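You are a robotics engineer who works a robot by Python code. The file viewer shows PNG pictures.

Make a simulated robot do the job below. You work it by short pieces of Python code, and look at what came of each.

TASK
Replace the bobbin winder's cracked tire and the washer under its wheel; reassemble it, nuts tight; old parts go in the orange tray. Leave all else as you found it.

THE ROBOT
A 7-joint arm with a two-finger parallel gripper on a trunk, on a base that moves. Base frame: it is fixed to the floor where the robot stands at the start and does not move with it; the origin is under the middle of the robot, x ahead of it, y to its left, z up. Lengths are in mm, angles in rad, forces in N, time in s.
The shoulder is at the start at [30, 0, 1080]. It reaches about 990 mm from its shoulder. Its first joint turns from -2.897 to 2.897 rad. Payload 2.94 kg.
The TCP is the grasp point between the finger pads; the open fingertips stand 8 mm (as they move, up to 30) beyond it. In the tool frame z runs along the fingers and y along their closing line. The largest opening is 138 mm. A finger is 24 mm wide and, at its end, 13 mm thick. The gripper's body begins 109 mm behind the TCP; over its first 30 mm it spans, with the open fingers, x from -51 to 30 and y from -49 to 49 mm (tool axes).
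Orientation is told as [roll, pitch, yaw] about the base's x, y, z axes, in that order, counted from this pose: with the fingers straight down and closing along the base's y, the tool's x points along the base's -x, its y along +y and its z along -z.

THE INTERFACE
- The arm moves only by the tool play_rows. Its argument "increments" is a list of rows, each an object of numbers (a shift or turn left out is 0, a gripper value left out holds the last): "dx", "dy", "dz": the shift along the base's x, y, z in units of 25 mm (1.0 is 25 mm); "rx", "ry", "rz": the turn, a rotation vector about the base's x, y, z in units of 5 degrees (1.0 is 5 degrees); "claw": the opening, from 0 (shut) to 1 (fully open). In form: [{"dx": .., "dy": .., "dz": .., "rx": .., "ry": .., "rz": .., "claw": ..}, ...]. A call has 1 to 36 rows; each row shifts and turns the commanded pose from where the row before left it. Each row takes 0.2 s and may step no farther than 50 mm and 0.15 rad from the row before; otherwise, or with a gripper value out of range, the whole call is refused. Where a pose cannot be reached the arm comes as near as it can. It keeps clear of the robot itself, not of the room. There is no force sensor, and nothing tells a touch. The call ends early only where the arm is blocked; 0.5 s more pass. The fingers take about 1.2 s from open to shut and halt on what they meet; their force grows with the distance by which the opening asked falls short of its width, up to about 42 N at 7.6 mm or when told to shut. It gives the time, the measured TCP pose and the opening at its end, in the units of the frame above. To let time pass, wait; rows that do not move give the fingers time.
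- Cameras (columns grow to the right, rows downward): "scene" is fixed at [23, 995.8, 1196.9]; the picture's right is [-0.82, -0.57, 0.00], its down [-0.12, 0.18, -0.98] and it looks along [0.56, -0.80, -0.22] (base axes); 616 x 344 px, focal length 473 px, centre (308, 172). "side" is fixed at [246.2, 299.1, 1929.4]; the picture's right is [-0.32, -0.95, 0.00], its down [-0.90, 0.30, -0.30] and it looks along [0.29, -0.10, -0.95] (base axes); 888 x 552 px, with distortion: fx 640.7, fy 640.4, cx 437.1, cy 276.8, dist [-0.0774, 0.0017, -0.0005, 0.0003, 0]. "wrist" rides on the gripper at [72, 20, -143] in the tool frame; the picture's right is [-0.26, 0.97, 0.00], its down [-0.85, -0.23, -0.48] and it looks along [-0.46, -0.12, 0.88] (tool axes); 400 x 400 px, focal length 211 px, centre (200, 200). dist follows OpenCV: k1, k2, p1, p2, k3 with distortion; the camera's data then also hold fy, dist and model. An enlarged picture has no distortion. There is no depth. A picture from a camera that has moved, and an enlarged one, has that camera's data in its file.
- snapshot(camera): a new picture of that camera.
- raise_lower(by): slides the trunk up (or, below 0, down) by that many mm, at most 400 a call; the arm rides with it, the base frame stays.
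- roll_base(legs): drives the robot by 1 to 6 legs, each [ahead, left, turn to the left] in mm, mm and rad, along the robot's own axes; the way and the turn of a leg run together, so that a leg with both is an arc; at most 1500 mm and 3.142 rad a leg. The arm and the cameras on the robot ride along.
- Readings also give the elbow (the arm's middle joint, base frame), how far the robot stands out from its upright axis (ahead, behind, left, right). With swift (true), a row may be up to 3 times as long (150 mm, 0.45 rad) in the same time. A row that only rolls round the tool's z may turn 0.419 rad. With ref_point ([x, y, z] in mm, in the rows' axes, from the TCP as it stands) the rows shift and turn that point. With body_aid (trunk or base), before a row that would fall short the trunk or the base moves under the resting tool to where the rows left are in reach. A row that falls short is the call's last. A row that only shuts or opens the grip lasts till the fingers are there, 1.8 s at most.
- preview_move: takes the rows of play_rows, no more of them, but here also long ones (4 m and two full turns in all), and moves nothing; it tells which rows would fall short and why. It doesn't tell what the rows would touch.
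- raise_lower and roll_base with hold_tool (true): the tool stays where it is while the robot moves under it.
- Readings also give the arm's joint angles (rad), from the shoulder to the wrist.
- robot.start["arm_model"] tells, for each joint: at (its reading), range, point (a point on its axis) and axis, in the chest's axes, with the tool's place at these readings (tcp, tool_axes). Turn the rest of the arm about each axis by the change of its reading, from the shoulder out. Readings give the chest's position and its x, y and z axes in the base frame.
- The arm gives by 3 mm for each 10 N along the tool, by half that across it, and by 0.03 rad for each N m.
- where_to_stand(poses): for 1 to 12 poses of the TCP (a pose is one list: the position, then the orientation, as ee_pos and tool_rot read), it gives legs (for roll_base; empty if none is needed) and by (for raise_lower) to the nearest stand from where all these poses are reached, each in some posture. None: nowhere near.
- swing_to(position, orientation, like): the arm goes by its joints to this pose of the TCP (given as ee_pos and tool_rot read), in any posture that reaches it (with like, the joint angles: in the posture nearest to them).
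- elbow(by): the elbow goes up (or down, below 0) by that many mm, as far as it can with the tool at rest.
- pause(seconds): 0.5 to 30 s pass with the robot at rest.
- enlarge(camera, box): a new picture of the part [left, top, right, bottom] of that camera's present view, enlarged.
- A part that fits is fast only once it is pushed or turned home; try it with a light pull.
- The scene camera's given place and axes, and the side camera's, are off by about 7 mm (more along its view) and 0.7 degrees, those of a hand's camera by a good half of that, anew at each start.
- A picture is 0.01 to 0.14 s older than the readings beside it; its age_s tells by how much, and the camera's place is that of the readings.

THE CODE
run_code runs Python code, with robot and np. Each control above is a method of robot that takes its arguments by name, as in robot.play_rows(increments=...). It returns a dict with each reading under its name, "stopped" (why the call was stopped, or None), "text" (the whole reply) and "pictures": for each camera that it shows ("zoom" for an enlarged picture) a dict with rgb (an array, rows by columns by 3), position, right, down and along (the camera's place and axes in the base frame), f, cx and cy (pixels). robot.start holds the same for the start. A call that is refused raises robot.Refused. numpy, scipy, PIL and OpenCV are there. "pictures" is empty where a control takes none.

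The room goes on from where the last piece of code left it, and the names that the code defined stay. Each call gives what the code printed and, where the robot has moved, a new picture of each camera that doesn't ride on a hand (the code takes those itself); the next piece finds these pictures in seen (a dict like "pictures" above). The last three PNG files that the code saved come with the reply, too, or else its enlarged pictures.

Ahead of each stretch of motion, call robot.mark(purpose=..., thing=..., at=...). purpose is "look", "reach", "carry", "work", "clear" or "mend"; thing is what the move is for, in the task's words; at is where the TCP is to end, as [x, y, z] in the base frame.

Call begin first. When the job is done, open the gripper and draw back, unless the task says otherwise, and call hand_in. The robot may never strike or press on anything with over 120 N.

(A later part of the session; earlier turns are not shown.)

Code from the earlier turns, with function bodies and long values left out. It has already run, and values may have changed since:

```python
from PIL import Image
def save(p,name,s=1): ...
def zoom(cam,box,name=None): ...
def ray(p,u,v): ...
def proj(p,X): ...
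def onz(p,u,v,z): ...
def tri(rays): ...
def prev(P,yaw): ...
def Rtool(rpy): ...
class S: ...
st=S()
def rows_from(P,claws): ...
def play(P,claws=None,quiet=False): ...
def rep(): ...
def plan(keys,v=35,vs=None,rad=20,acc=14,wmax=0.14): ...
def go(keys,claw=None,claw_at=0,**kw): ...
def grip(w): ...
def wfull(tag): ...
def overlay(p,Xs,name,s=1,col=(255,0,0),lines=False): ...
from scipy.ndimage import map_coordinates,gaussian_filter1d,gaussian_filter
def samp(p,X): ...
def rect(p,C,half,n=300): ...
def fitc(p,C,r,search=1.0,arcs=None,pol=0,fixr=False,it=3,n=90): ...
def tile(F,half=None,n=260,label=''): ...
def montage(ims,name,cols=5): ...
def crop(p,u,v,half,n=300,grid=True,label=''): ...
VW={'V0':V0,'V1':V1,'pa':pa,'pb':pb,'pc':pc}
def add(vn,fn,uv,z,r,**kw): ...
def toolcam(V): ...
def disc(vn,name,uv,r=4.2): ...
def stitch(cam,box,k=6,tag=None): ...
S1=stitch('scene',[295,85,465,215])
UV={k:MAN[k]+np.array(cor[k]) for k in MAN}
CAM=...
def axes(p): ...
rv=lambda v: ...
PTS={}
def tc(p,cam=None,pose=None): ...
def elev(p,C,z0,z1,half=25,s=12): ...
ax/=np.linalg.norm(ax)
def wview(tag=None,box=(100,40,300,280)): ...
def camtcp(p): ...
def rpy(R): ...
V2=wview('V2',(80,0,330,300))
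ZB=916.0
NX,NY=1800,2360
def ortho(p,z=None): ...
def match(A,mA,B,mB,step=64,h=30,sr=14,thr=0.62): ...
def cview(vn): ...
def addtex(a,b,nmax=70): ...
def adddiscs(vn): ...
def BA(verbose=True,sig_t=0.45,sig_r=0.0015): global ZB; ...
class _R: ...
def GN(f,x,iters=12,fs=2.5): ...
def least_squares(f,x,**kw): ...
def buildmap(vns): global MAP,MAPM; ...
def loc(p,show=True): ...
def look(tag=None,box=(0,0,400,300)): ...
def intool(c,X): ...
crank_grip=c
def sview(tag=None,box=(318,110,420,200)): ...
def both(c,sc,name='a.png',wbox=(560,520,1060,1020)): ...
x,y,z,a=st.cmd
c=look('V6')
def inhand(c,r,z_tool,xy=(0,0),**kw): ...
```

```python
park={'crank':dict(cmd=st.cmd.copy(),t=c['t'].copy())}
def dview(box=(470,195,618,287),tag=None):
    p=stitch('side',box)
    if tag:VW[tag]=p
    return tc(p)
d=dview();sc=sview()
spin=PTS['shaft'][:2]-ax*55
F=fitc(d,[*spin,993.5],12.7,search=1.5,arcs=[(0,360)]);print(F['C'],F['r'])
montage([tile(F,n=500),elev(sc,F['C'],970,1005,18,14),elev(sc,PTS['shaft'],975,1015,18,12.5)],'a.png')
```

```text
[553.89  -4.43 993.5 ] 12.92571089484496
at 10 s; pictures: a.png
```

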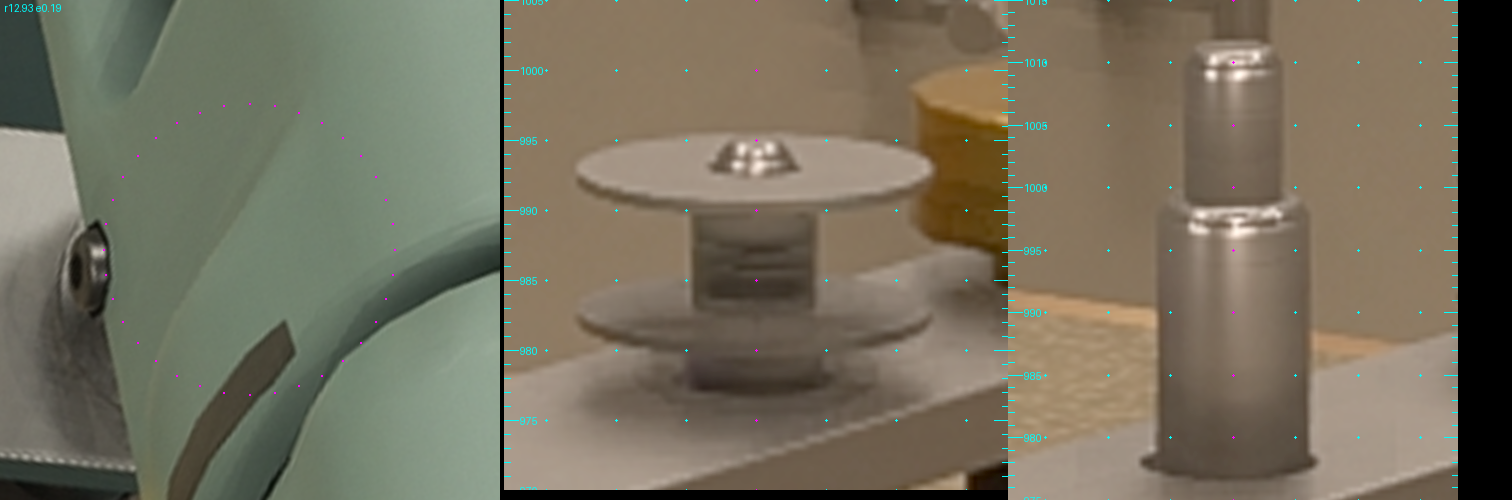

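```python
robot.mark(purpose='clear',thing='crank',at=[668,80,1000])
grip(38)
c=look('V7');F,h=inhand(c,4.3,14.3,pol=1);print('crank hole',F['C'],F['r']);park['crank']['C']=F['C']
robot.mark(purpose='reach',thing='bobbin',at=[553.5,-3.5,1005])
x,y,z,a=st.cmd
go([[x,y,1045,a],[555.5,-3.3,1055,a],[555.5,-3.3,1005.0,a]],vs=[30,35,16],rad=[45,22,0])
c=look('V8');F=fitc(c,[553.5,-3.5,993.2],12.75,search=1.5);print(F['C'],F['r'],intool(c,F['C']))
both(c,sview())
```

```text
t 11.1 cmd [670.    80.   942.    -1.68] ee [668.9, 79.9, 942.7] err [-1.1 -0.1  0.7] rot [0.002, -0.004, -1.676] w 37.7 j7 1.77
tcp [668.31  79.43 942.1 ] vs cmd [-1.69 -0.57  0.1 ] rpy [    1.3    -2.7 -1675.2] vs read [-0.59 -0.47 -0.6 ] n 204 res 0.009 sd [0.01 0.01 0.01]
crank hole [668.29  80.29 927.8 ] 4.311859475425648
t 13.9 cmd [ 555.5    -3.3  1005.     -1.68] ee [553.2, -4.6, 1005.4] err [-2.3 -1.3  0.4] rot [0.002, -0.004, -1.676] w 37.7 j7 1.625
tcp [ 553.9    -4.39 1005.54] vs cmd [-1.6  -1.09  0.54] rpy [    1.1    -2.7 -1674.9] vs read [0.7  0.21 0.14] n 252 res 0.009 sd [0.01 0.01 0.01]
[553.44  -3.48 993.2 ] 12.668366094116347 [ 0.89 -0.57 12.34]
at 14 s; pictures: scene, side, a.png
```

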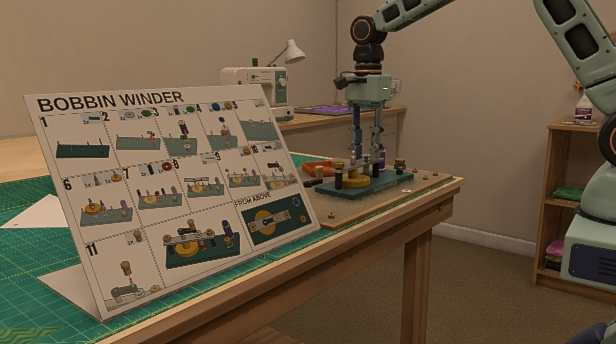

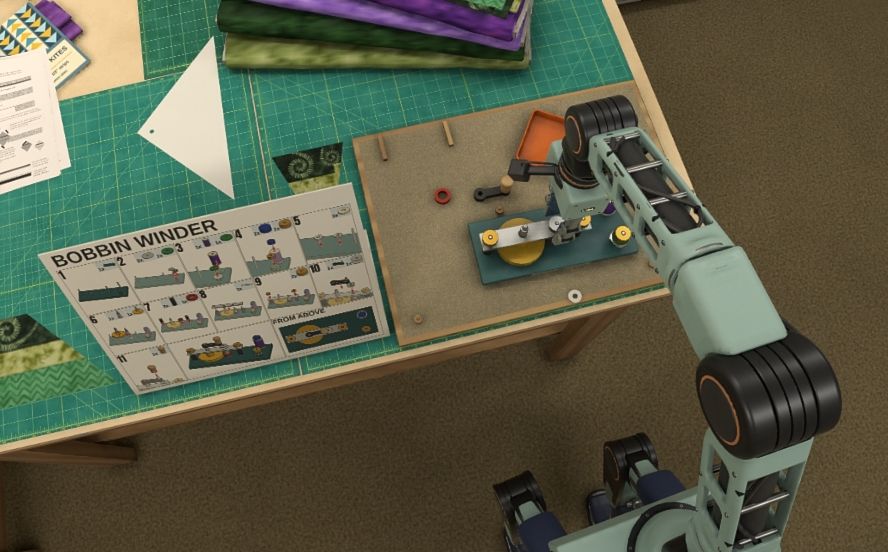

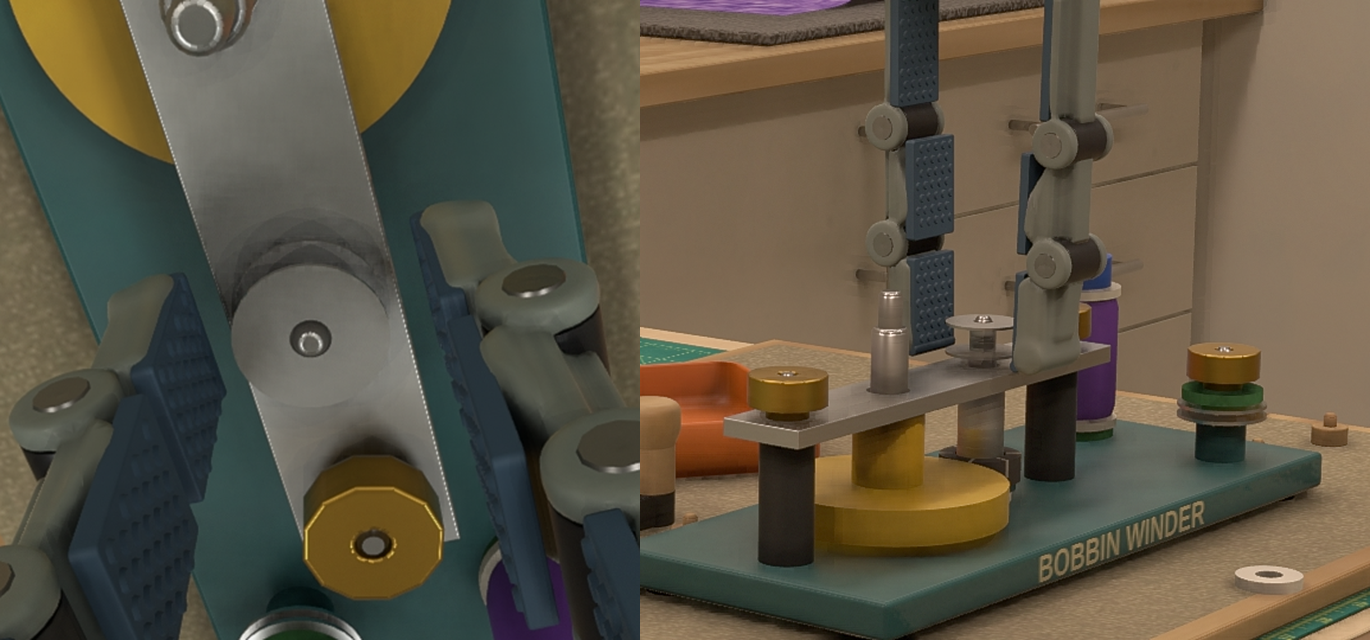

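```python
for cm,r in st.log: print(r['time'],cm,r['ee_pos'],r['joint angles'],r['chest position'],r['chest axes'][2],r['robot x, y, heading'],r['elbow'])
Image.new('RGB',(8,8)).save('a.png')
```

```text
3.5 [ 560.     48.   1100.     -1.68] [558.2, 47.3, 1100.4] [-0.148, 0.428, -0.084, 1.3, 0.031, 1.414, 1.744] [-1.4, -0.4, 1079.8] [0.0002, 0.0, 1.0] [0.3, 1.2, 0.008] [211.3, 26.0, 1394.6]
5.1 [ 560.4    51.1  1025.6    -1.68] [558.6, 51.2, 1025.8] [-0.157, 0.463, -0.084, 1.463, 0.037, 1.216, 1.745] [-1.5, -0.4, 1079.8] [0.0, 0.0, 1.0] [0.3, 1.2, 0.008] [219.1, 27.6, 1387.4]
5.6 [ 561.1    50.3  1025.6    -1.68] [560.2, 50.0, 1025.8] [-0.155, 0.463, -0.084, 1.461, 0.037, 1.218, 1.744] [-1.5, -0.4, 1079.8] [0.0, 0.0, 1.0] [0.3, 1.2, 0.008] [219.1, 27.6, 1387.4]
6.6 [ 561.1    50.3  1025.6    -1.68] [560.3, 49.9, 1025.7] [-0.155, 0.464, -0.084, 1.461, 0.037, 1.218, 1.744] [-1.5, -0.4, 1079.8] [0.0, 0.0, 1.0] [0.3, 1.2, 0.008] [218.5, 27.0, 1389.8]
7.8 [ 561.1    50.3  1033.6    -1.68] [558.9, 50.1, 1034.6] [-0.155, 0.457, -0.084, 1.447, 0.037, 1.237, 1.744] [-1.5, -0.4, 1079.8] [0.0, 0.0, 1.0] [0.3, 1.2, 0.008] [216.3, 27.3, 1385.4]
10.3 [670.    80.   942.    -1.68] [667.7, 79.7, 942.1] [-0.168, 0.878, -0.084, 0.991, 0.063, 1.274, 1.77] [-1.5, -0.4, 1079.8] [0.0, 0.0, 1.0] [0.3, 1.2, 0.008] [326.5, 47.1, 1282.9]
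11.1 [670.    80.   942.    -1.68] [668.9, 79.9, 942.7] [-0.166, 0.88, -0.084, 0.988, 0.063, 1.276, 1.77] [-1.5, -0.4, 1079.8] [0.0, 0.0, 1.0] [0.3, 1.2, 0.008] [325.3, 44.5, 1281.5]
13.9 [ 555.5    -3.3  1005.     -1.68] [553.2, -4.6, 1005.4] [-0.086, 0.461, -0.126, 1.527, 0.058, 1.157, 1.625] [-1.5, -0.4, 1079.8] [0.0, 0.0, 1.0] [0.3, 1.2, 0.008] [220.6, 13.6, 1388.4]
at 14 s; pictures: a.png
```

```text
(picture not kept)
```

```python
PTS['spin']=np.array([553.44,-3.48,993.2])
play([[555.2,-2.9,1004.8,st.cmd[3]]])
c=look();print(intool(c,PTS['spin']))
Image.new('RGB',(8,8)).save('a.png')
```

```text
t 14.4 cmd [ 555.2    -2.9  1004.8    -1.68] ee [554.0, -4.1, 1005.7] err [-1.2 -1.2  0.9] rot [0.002, -0.004, -1.676] w 37.7 j7 1.627
tcp [ 553.15   -3.51 1005.38] vs cmd [-2.05 -0.61  0.58] rpy [    1.2    -2.6 -1675.4] vs read [-0.85  0.59 -0.32] n 252 res 0.010 sd [0.01 0.01 0.01]
[ 0.09  0.27 12.18]
at 14 s; pictures: scene, side, a.png
```

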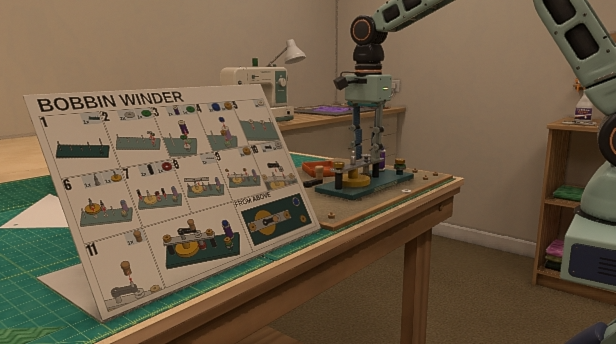

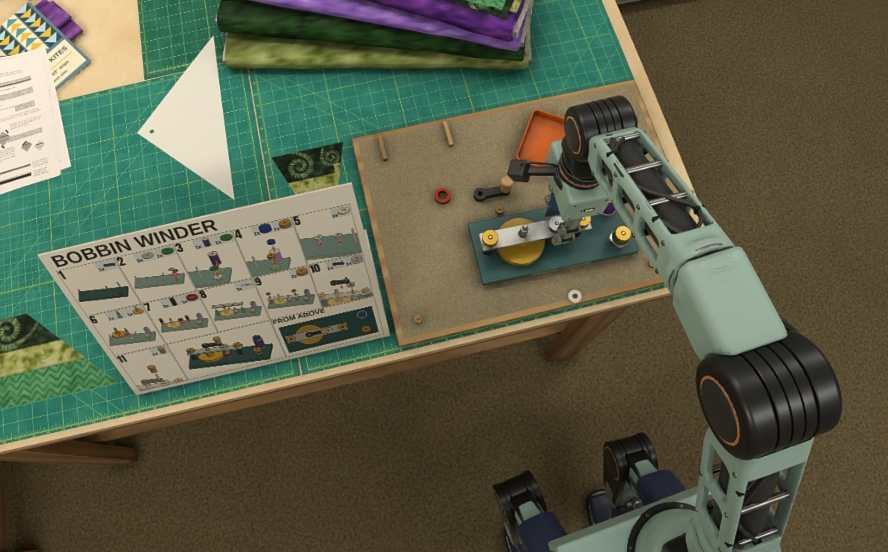

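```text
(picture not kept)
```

```python
grip(20.5)
c=look();bob_grip=c;F,h=inhand(c,12.67,c['t'][2]-993.2);print(h,F['r'])
robot.mark(purpose='carry',thing='bobbin',at=[519.6,-159,946])
go([st.cmd+[0,0,9,0]],v=3)
c=look();F,h=inhand(c,12.67,12.2);print(h,F['r']);both(c,sview())
```

```text
t 15.5 cmd [ 555.2    -2.9  1004.8    -1.68] ee [554.0, -4.1, 1005.7] err [-1.2 -1.2  0.9] rot [0.002, -0.004, -1.676] w 25.6 j7 1.627
tcp [ 553.14   -3.37 1005.43] vs cmd [-2.06 -0.47  0.63] rpy [    1.5    -2.7 -1675.2] vs read [-0.86  0.73 -0.27] n 268 res 0.009 sd [0.01 0.01 0.01]
[-0.    0.18 12.24] 12.84114917264224
t 16.6 cmd [ 555.2    -2.9  1013.8    -1.68] ee [552.6, -2.9, 1014.5] err [-2.6  0.   0.7] rot [0.002, -0.004, -1.676] w 25.6 j7 1.628
tcp [ 552.99   -3.34 1014.34] vs cmd [-2.21 -0.44  0.54] rpy [    1.9    -2.7 -1675.3] vs read [ 0.39 -0.44 -0.16] n 285 res 0.009 sd [0.01 0.01 0.01]
[-0.08  0.04 12.2 ] 12.71999749198728
at 17 s; pictures: scene, side, a.png
```

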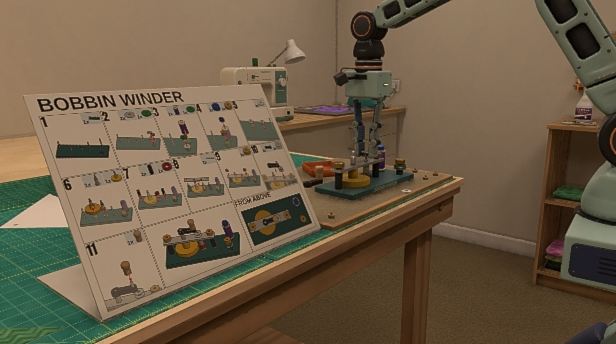

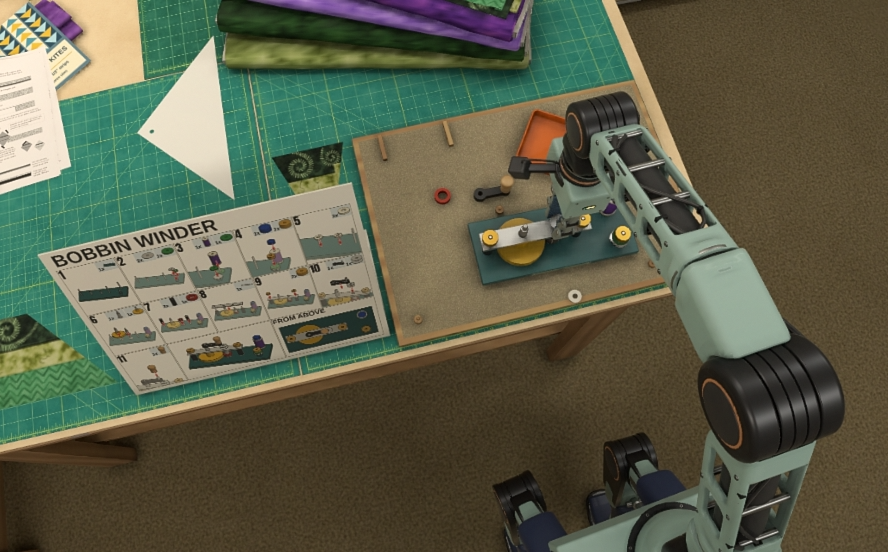

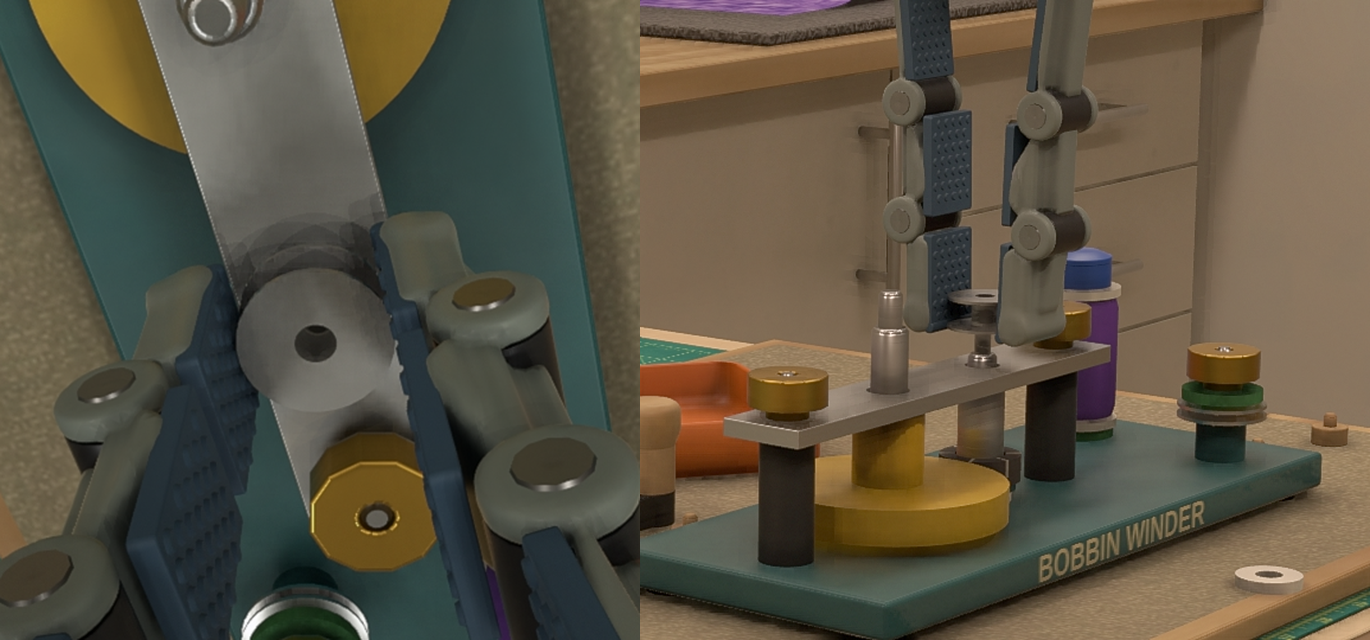

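```python
OFF=np.array([-2.0,-0.45,0.4,0])
def W(x,y,z,a): return np.array([x,y,z,a],float)-OFF
x,y,z,a=st.cmd;P=PTS['pegF']
go([[x,y,1044,a],W(P[0],P[1],1044,a),W(P[0],P[1],965,a),W(P[0],P[1],954.2,a)],vs=[14,35,30,7],rad=[14,25,0,0])
c=look();F,h=inhand(c,3.3,12.2,pol=1,search=0.6);print('hole',h,F['r'],F['C'][:2]-P[:2]);both(c,sview(box=(360,135,462,205)))
```

```text
t 19.4 cmd [ 521.65 -158.55  953.8    -1.68] ee [520.0, -159.0, 953.7] err [-1.65 -0.45 -0.1 ] rot [0.002, -0.004, -1.676] w 25.6 j7 1.297
tcp [ 520.08 -159.01  953.32] vs cmd [-1.58 -0.46 -0.48] rpy [    1.2    -2.7 -1675.2] vs read [ 0.08 -0.01 -0.38] n 107 res 0.012 sd [0.01 0.01 0.01]
hole [-0.16  0.02 12.2 ] 3.3341891270922357 [ 0.44 -0.21]
at 19 s; pictures: scene, side, a.png
```

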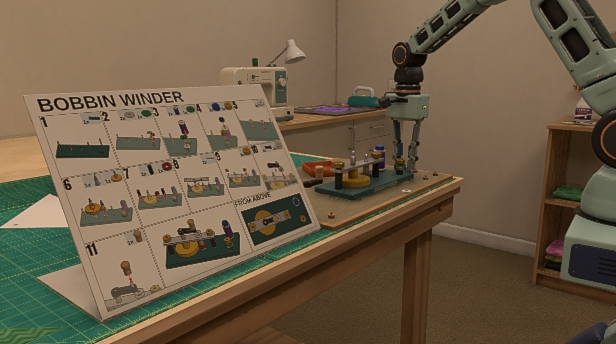

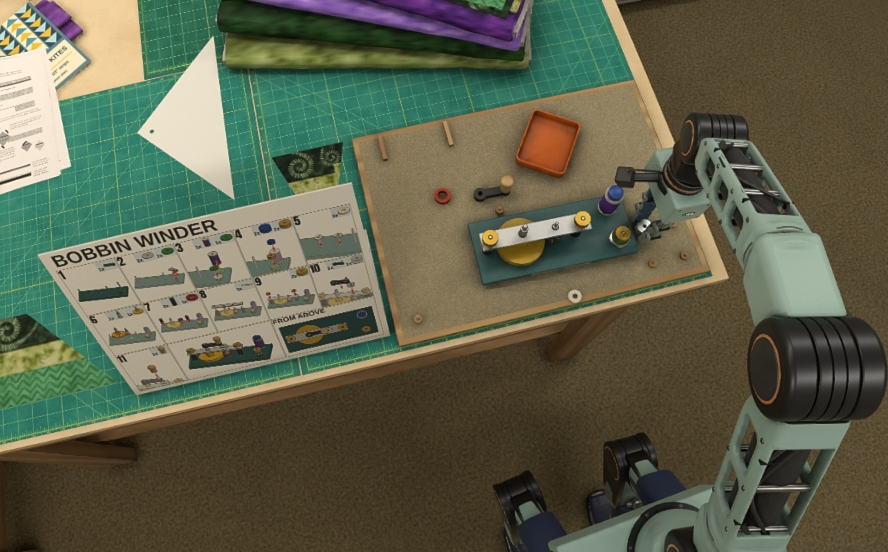

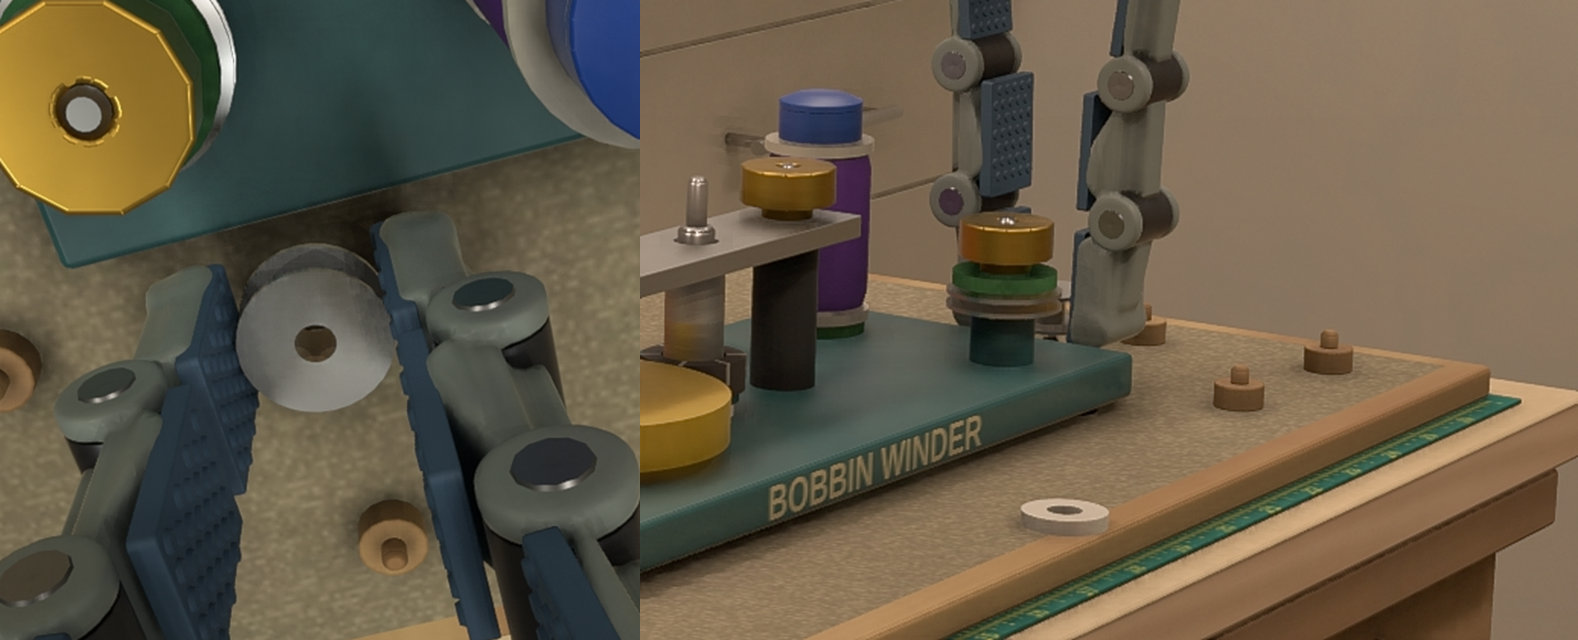

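```python
x,y,z,a=st.cmd
play([[x-.3,y+.15,z-1.5,a],[x-.3,y+.15,z-4,a],[x-.3,y+.15,z-6.5,a],[x-.3,y+.15,946.2,a]])
c=look();F,h=inhand(c,3.3,12.2,pol=1,search=0.6);print('hole',h,F['r'],F['C'][:2]-P[:2])
ok=abs(h[0]+0.16)<0.25 and c['t'][2]<946.3
if ok:
    park['bobbin']=dict(cmd=st.cmd.copy(),t=c['t'].copy())
    robot.mark(purpose='clear',thing='bobbin',at=[520,-159,1000])
    grip(37)
    c=look();F=fitc(c,[P[0],P[1],933.65],3.3,search=0.8);print(F['C'],F['r']);F=fitc(c,[P[0],P[1],933.65],12.7,search=0.8);print(F['C'],F['r'])
both(c,sview(box=(360,135,462,205)))
def facets(c,C,r=12.3):
    """phase of the 12 flats (direction of a flat's normal, mod 30 deg) from the top outline"""
    F=fitc(c,C,r,search=1.2,n=240,it=2);E=F['E']-F['C'][:2];th=np.arctan2(E[:,1],E[:,0]);rr=np.linalg.norm(E,axis=1);rr=np.clip(rr-np.median(rr),-.4,.4)
    z=np.mean(rr*np.exp(12j*th));return (np.degrees(np.angle(-z))/12)%30,abs(z),F
for vn in('V1','V2','V8'):
    cc=cview(vn) if vn in CAM else loc(VW[vn],False)
    for n in('nutL','nutR'):
        try: ph,am,F=facets(cc,PTS[n]);print(vn,n,ph,am,F['r'],F['C'])
        except Exception as e: print(e)
```

```text
t 20.4 cmd [ 521.35 -158.4   946.2    -1.68] ee [520.1, -157.9, 947.0] err [-1.25  0.5   0.8 ] rot [0.002, -0.004, -1.676] w 25.6 j7 1.297
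tcp [ 519.84 -158.52  946.91] vs cmd [-1.51 -0.12  0.71] rpy [    1.4    -2.8 -1675.2] vs read [-0.26 -0.62 -0.09] n 102 res 0.012 sd [0.01 0.01 0.01]
hole [-0.17  0.02 12.2 ] 3.3177436553322894 [0.21 0.27]
V1 nutL 9.017978248938963 0.059021149322479524 12.273442866956657 [565.25 104.09 992.51]
V1 nutR 8.735400941143952 0.0695402205966279 12.550472867470159 [548.89 -46.36 992.54]
V2 nutL 9.136095491558397 0.07717983468557339 12.384284788854007 [564.88 104.28 992.51]
V2 nutR 10.235843653296856 0.019300819200031856 12.590882082073334 [548.84 -46.42 992.54]
V8 nutL 9.319642053916363 0.08232787168628684 12.29922153383894 [564.94 104.26 992.51]
V8 nutR 9.264908135897047 0.07046778326729262 12.49450982579309 [548.93 -46.37 992.54]
at 20 s; pictures: scene, side, a.png
```

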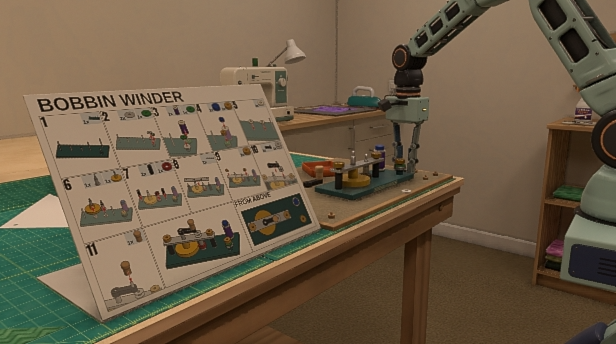

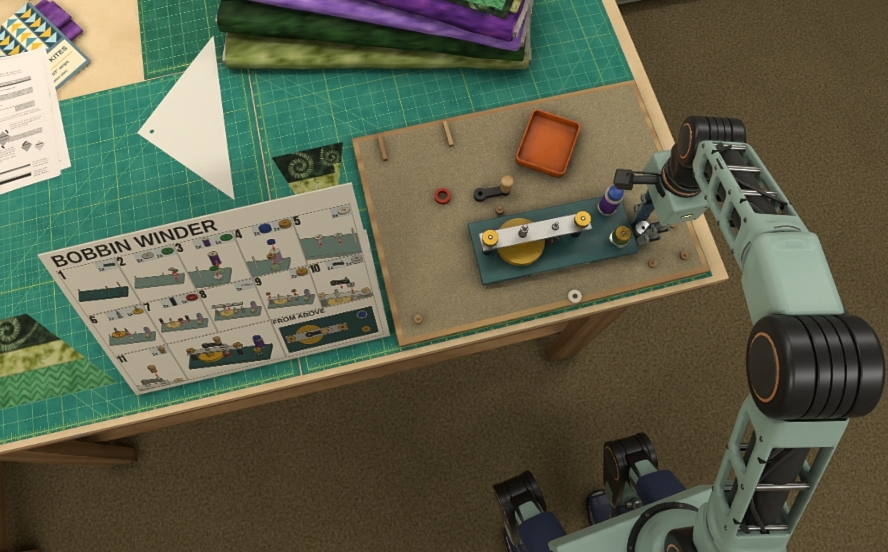

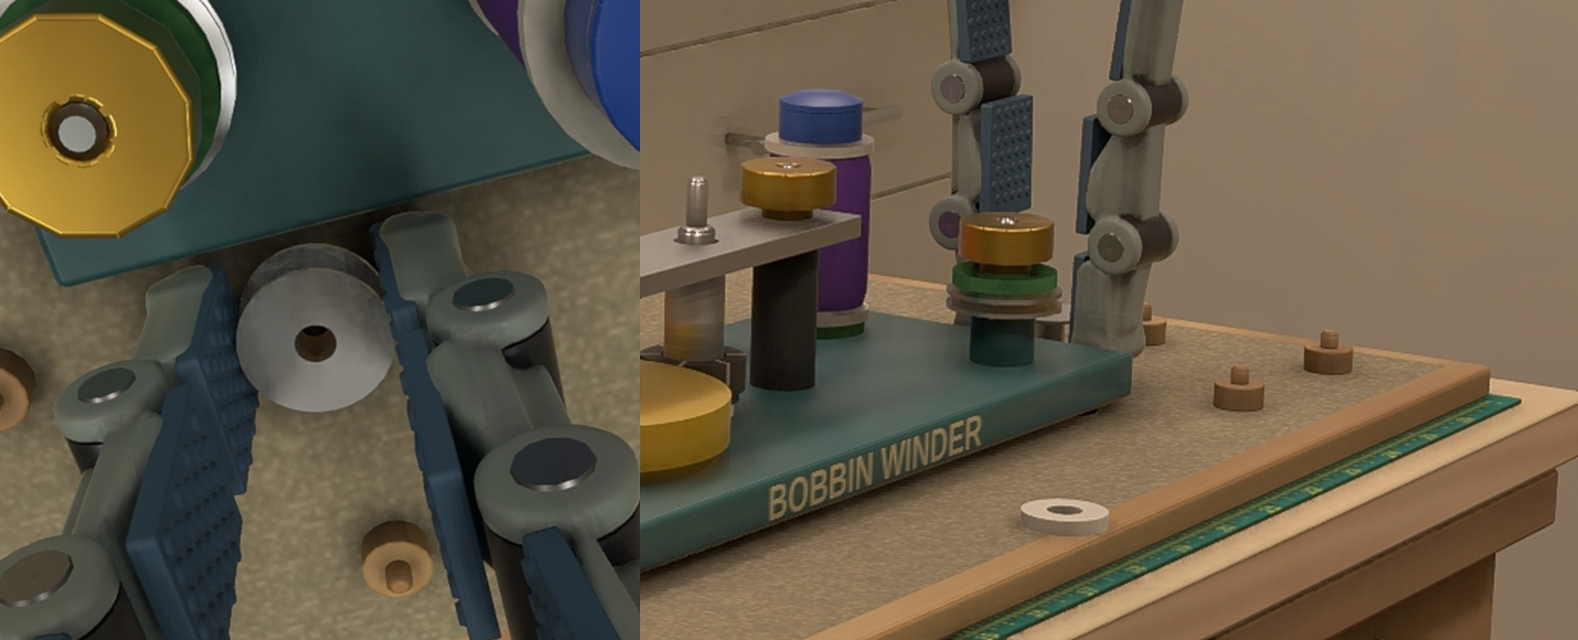

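```python
park['bobbin']=dict(cmd=st.cmd.copy(),t=c['t'].copy())
robot.mark(purpose='clear',thing='bobbin',at=[520,-159,1000])
grip(36)
c=look();F=fitc(c,[P[0],P[1],933.65],3.3,search=0.8);print(F['C'],F['r']);park['bobbin']['C']=F['C']
N=PTS['nutR'];A0=np.radians(-170.9)
robot.mark(purpose='reach',thing='right nut',at=[N[0],N[1],1006])
x,y,z,a=st.cmd
go([[x,y,985,a],[x,y,1048,a-0.3],W(N[0],N[1],1048,A0+0.1),W(N[0],N[1],1026,A0),W(N[0],N[1],1005.8,A0)],vs=[25,30,35,20,10],rad=[0,20,15,0,0])
c=look('V9');ph,am,F=facets(c,N);print(ph,am,F['r'],F['C'],intool(c,N));both(c,sview());print(st.last['text'])
```

```text
t 21.2 cmd [ 521.35 -158.4   946.2    -1.68] ee [520.0, -157.9, 946.7] err [-1.35  0.5   0.5 ] rot [0.002, -0.004, -1.676] w 35.9 j7 1.297
tcp [ 519.73 -158.43  946.51] vs cmd [-1.62 -0.04  0.31] rpy [    1.6    -2.8 -1675.3] vs read [-0.27 -0.53 -0.19] n 101 res 0.010 sd [0.01 0.01 0.01]
[ 519.8  -158.45  933.65] 3.305520035048545
t 24.6 cmd [ 550.95  -46.11 1005.4    -2.98] ee [548.9, -47.0, 1007.2] err [-2.05 -0.89  1.8 ] rot [-0.001, 0.0, -2.984] w 35.9 j7 2.761
tcp [ 548.43  -46.31 1005.4 ] vs cmd [-2.52 -0.19 -0.  ] rpy [    0.4    -0.9 -2983.7] vs read [-0.47  0.69 -1.8 ] n 207 res 0.010 sd [0.01 0.01 0.01]
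8.804522216241633 0.0663726925502284 12.351361504417824 [549.31 -46.49 992.54] [ 0.48  0.33 12.86]
time: 24.6
ee_pos: [548.9, -47.0, 1007.2]
tool_rot: [-0.001, 0.0, -2.984]
gripper_width: 35.9
joint angles: [-0.176, 0.473, -0.367, 1.536, 0.176, 1.166, 2.761]
elbow: [219.1, 24.6, 1383.6]
joints allow a turn about the tool's z of: [0.873, -6.283]
trunk travel left (down, up): [-300.0, 154.0]
robot x, y, heading: [0.3, 1.2, 0.008]
stands out: [648.0, 283.0, 283.0, 283.0]
chest position: [1.0, 0.6, 1078.4]
chest axes: [[1.0, 0.0, 0.0], [0.0, 1.0, 0.0], [0.0, 0.0, 1.0]]
at 25 s; pictures: scene, side, a.png
```

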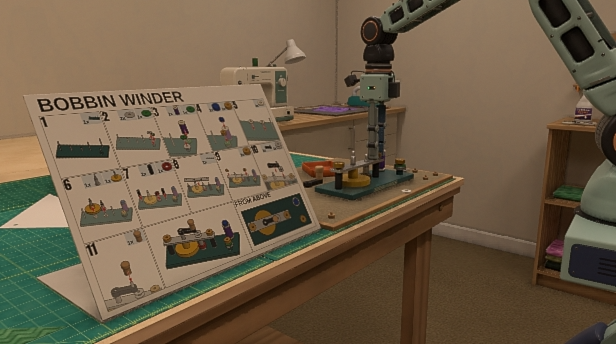

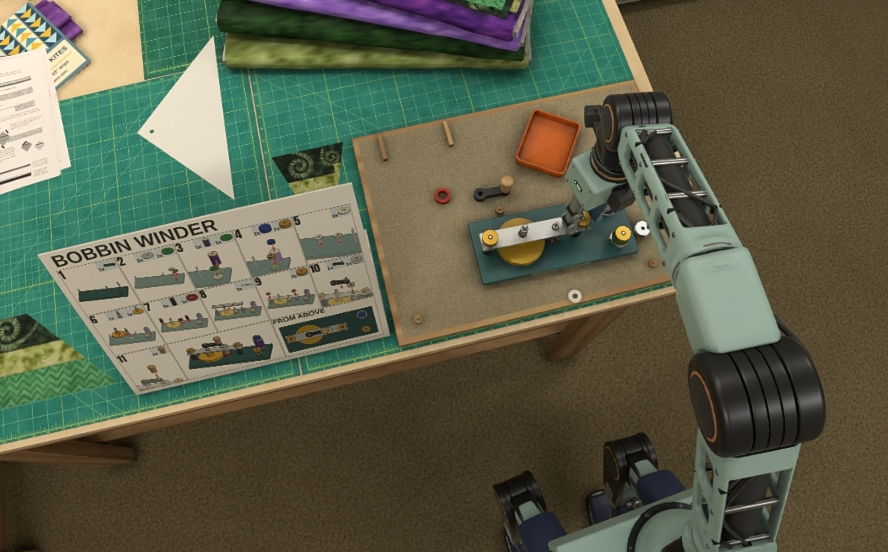

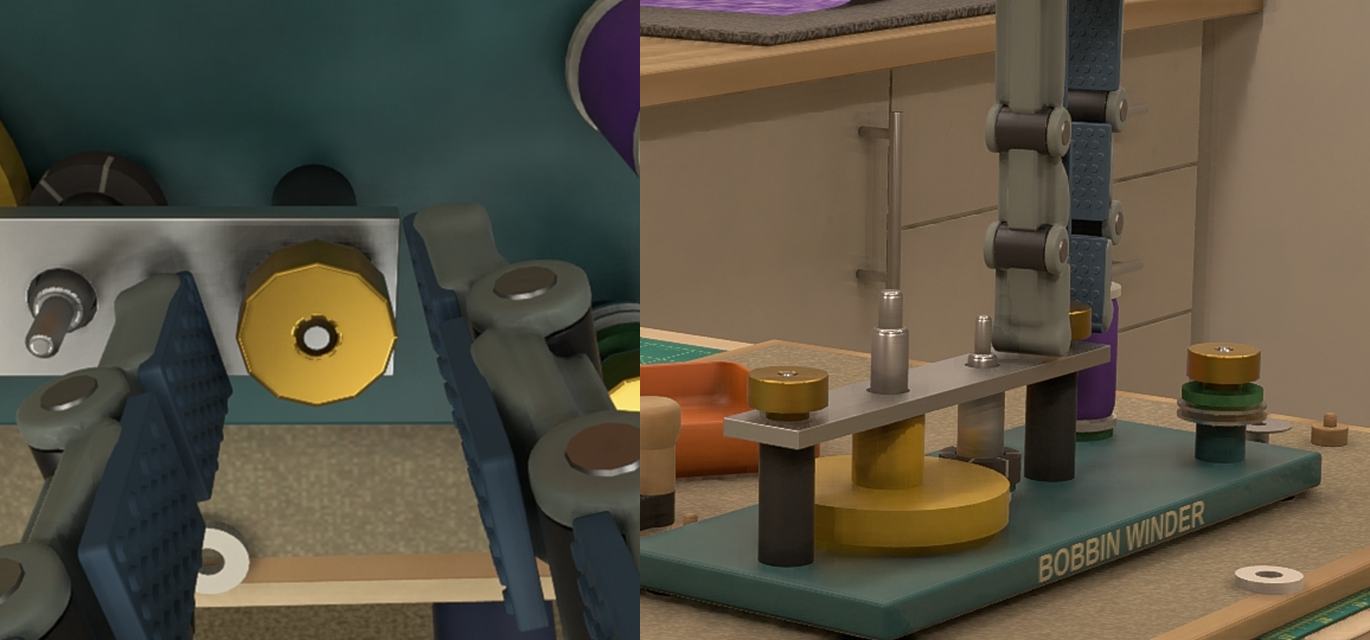

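```python
def shiftgrip(d,w):
    q=st.cmd+np.array([d[0],d[1],d[2],0]);return play([q,q],[None,w])
shiftgrip([0.4,-0.25,0.2],0)
c=look('V10');nut0=c;print(intool(c,N))
robot.mark(purpose='work',thing='right nut',at=[N[0],N[1],1007])
def turn(da,dz=0,vmax=0.38,start=(0.1,0.22),end=(0.2,0.08),d=(0,0)):
    s=abs(da);e=sum(start)+sum(end)
    if s>e+0.1: n=int(np.ceil((s-e)/vmax));steps=list(start)+[(s-e)/n]*n+list(end)
    else: n=max(1,int(np.ceil(s/0.12)));steps=[s/n]*n
    f=np.cumsum(steps)/s
    return [st.cmd+np.array([d[0],d[1],dz,da])*k for k in f]
play(turn(np.radians(120),0,vmax=0.14,start=(0.05,0.1),end=(0.08,)))
c=look('V11');sc=sview();both(c,sc);print(st.last['text'])
elev(sc,N,970,1010,25,14).save('b.png')
def basechk(c):
    for n in('nutL','nutT','nutR'):
        u,v=proj(c,PTS[n])
        if 20<u<c['rgb'].shape[1]-20 and 20<v<c['rgb'].shape[0]-20:
            F=fitc(c,PTS[n],2.05,search=0.7,pol=-1);print(n,F['C']-PTS[n],'r %.2f e %.2f'%(F['r'],F['res']))
basechk(c)
```

```text
t 25.4 cmd [ 551.35  -46.36 1005.6    -2.98] ee [549.0, -47.3, 1007.4] err [-2.35 -0.94  1.8 ] rot [0.001, 0.002, -2.982] w 25.0 j7 2.761
tcp [ 548.45  -46.61 1005.57] vs cmd [-2.9  -0.25 -0.03] rpy [    1.1    -0.3 -2983. ] vs read [-0.55  0.69 -1.83] n 206 res 0.010 sd [0.01 0.01 0.01]
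[ 0.51  0.02 13.03]
t 29.2 cmd [ 551.35  -46.36 1005.6    -0.89] ee [548.8, -47.0, 1007.6] err [-2.55 -0.64  2.  ] rot [-0.001, 0.002, -0.884] w 24.4 j7 0.813
tcp [ 548.99  -46.62 1005.82] vs cmd [-2.37 -0.25  0.22] rpy [  -2.2    2.8 -883.7] vs read [ 0.19  0.38 -1.78] n 187 res 0.011 sd [0.01 0.01 0.01]
time: 29.2
ee_pos: [548.8, -47.0, 1007.6]
tool_rot: [-0.001, 0.002, -0.884]
gripper_width: 24.4
joint angles: [0.133, 0.454, 0.058, 1.536, -0.028, 1.157, 0.813]
elbow: [218.8, -23.5, 1388.6]
joints allow a turn about the tool's z of: [2.967, -4.538]
trunk travel left (down, up): [-300.0, 154.0]
robot x, y, heading: [0.3, 1.2, 0.008]
stands out: [605.0, 283.0, 283.0, 283.0]
chest position: [0.6, -0.1, 1079.5]
chest axes: [[1.0, 0.0, 0.0002], [0.0, 1.0, 0.0001], [-0.0002, -0.0001, 1.0]]
nutT [-0.18 -0.33  0.  ] r 2.03 e 0.00
nutR [ 0.01 -0.05  0.  ] r 2.07 e 0.00
at 29 s; pictures: scene, side, a.png, b.png
```

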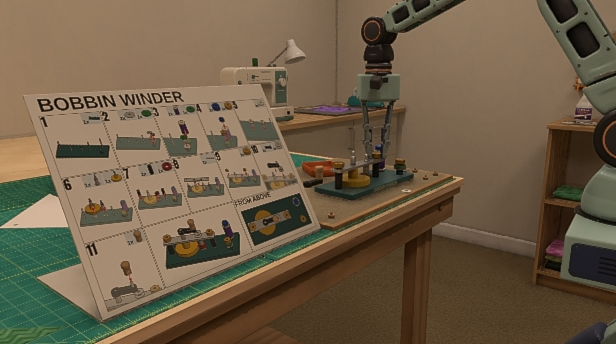

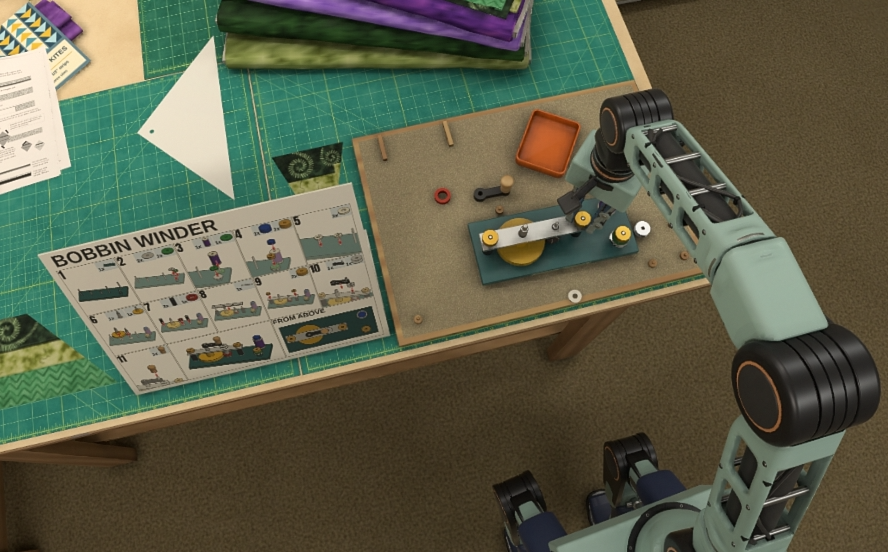

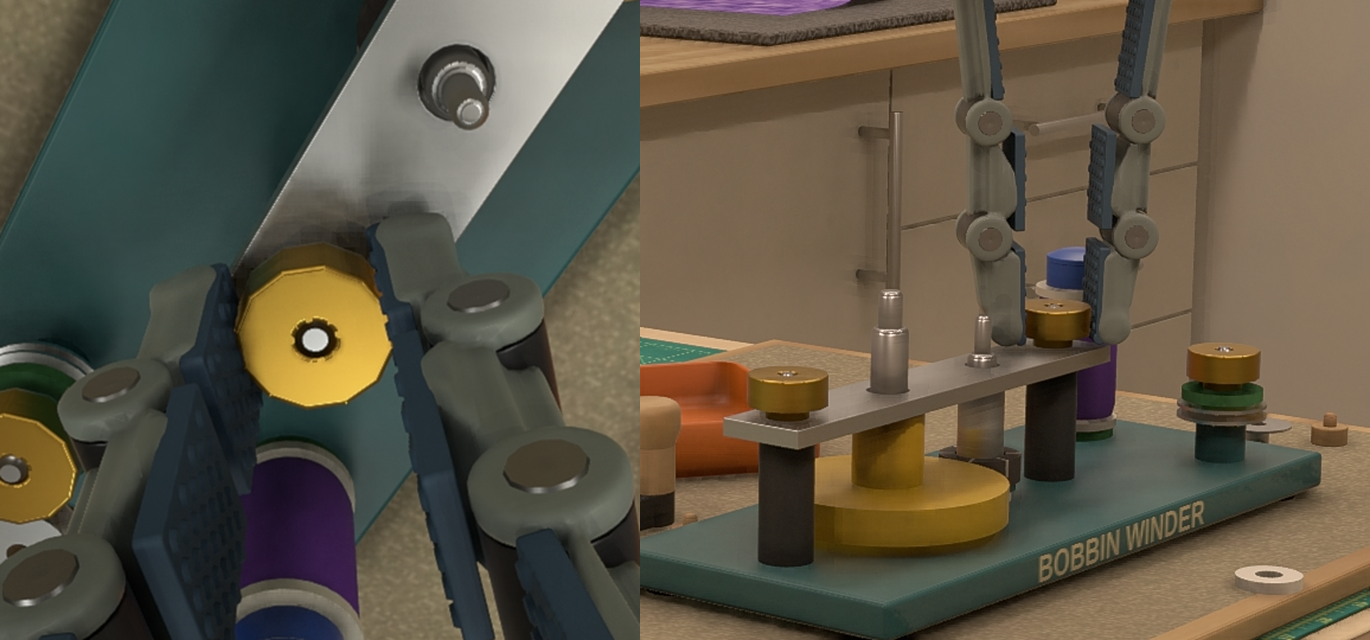

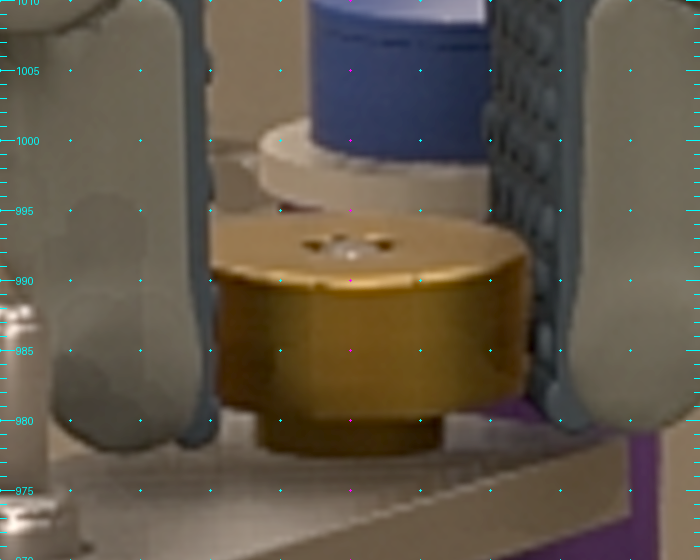

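```python
S1c=tc(S1)
def prof(p,C,z0,z1,a0,a1):
    d=np.array([C[0],C[1],0])-p['position'];d[2]=0;d/=np.linalg.norm(d);e=np.array([d[1],-d[0],0])
    a=np.linspace(a0,a1,15);z=np.arange(z0,z1,0.05)
    return z,samp(p,np.array([C[0],C[1],0])+a[None,:,None]*e+z[:,None,None]*np.array([0,0,1.])).mean(1)
def nutz(sc,C,lo=985,hi=1010):
    z,I=prof(sc,C,lo,hi,-5,7);y=I[:,0]-I[:,2];g=np.gradient(gaussian_filter1d(y,4));return z[np.argmax(g)]
print(nutz(S1c,N,987,992),nutz(sc,N,987,992))
montage([elev(S1c,N,975,1000,16,22),elev(sc,N,975,1000,16,22)],'a.png')
print(facets(c,N+[0,0,.3])[:2], np.degrees(rpy(c['R'])[2])%30)
print(adddiscs and {k:F['C'] for k,F in adddiscs('V11').items()},{k:F['C'] for k,F in adddiscs('V9').items()})
for k in [k for k in UV if k[0] in('V9','V11')]:UV.pop(k)
```

```text
989.0999999999981 989.4499999999978
(np.float64(2.61463574663224), np.float64(0.07386199847132481)) 9.365960817939403
{'d+': array([ 25.44, -12.59,  13.61]), 'd-': array([-25.38, -12.65,  13.61]), 'm+': array([ 26.37, -52.6 ,  13.61]), 'm-': array([-26.4 , -52.56,  13.61])} {'d+': array([ 31.61, -12.28,  13.61]), 'd-': array([-31.6 , -12.19,  13.61]), 'm+': array([ 32.61, -52.09,  13.61]), 'm-': array([-32.61, -52.11,  13.61])}
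at 29 s; pictures: a.png
```

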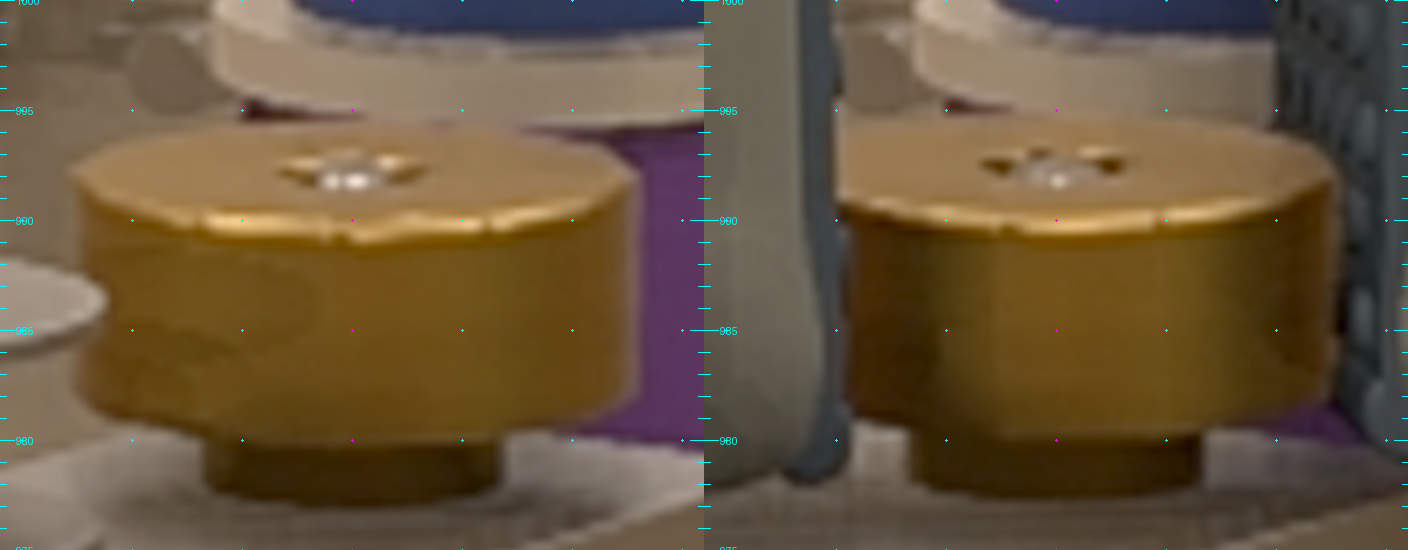

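```python
A1=np.radians(159.1)
Pn=[st.cmd+[0,0,1.0,0.1]];old=st.cmd.copy();st.cmd=Pn[0];Pn+=turn(A1-Pn[0][3],0,start=(0.22,));st.cmd=old
print(robot.preview_move(increments=rows_from(Pn,[None]*len(Pn)))['text'])
play(Pn)
c=look('V12');sc=sview();print(st.last['joint angles'],intool(c,N));basechk(c)
F,h=inhand(c,12.4,c['t'][2]-993.5);print(h,F['r'],facets(c,[N[0],N[1],993.5])[:2],np.degrees(rpy(c['R'])[2])%30)
both(c,sc)
```

```text
every row is in reach
t 32.1 cmd [ 551.35  -46.36 1006.6     2.78] ee [550.6, -47.0, 1006.8] err [-0.75 -0.64  0.2 ] rot [0.004, 0.002, 2.779] w 23.9 j7 -2.559
tcp [ 548.93  -46.49 1006.42] vs cmd [-2.43 -0.13 -0.18] rpy [   2.5    3.1 2779.5] vs read [-1.67  0.51 -0.38] n 251 res 0.009 sd [0.01 0.01 0.01]
[0.634, 0.564, 0.784, 1.536, -0.417, 1.215, -2.559] [ 0.01  0.02 13.88]
nutL [-0.02  0.06  0.  ] r 2.04 e 0.01
nutT [-0.43 -0.07  0.  ] r 2.06 e 0.00
nutR [-0.01 -0.04  0.  ] r 2.04 e 0.00
[ 0.39  0.09 12.92] 12.300704401351783 (np.float64(2.831838427569441), np.float64(0.08085514069196652)) 9.25595248410255
at 32 s; pictures: scene, side, a.png
```

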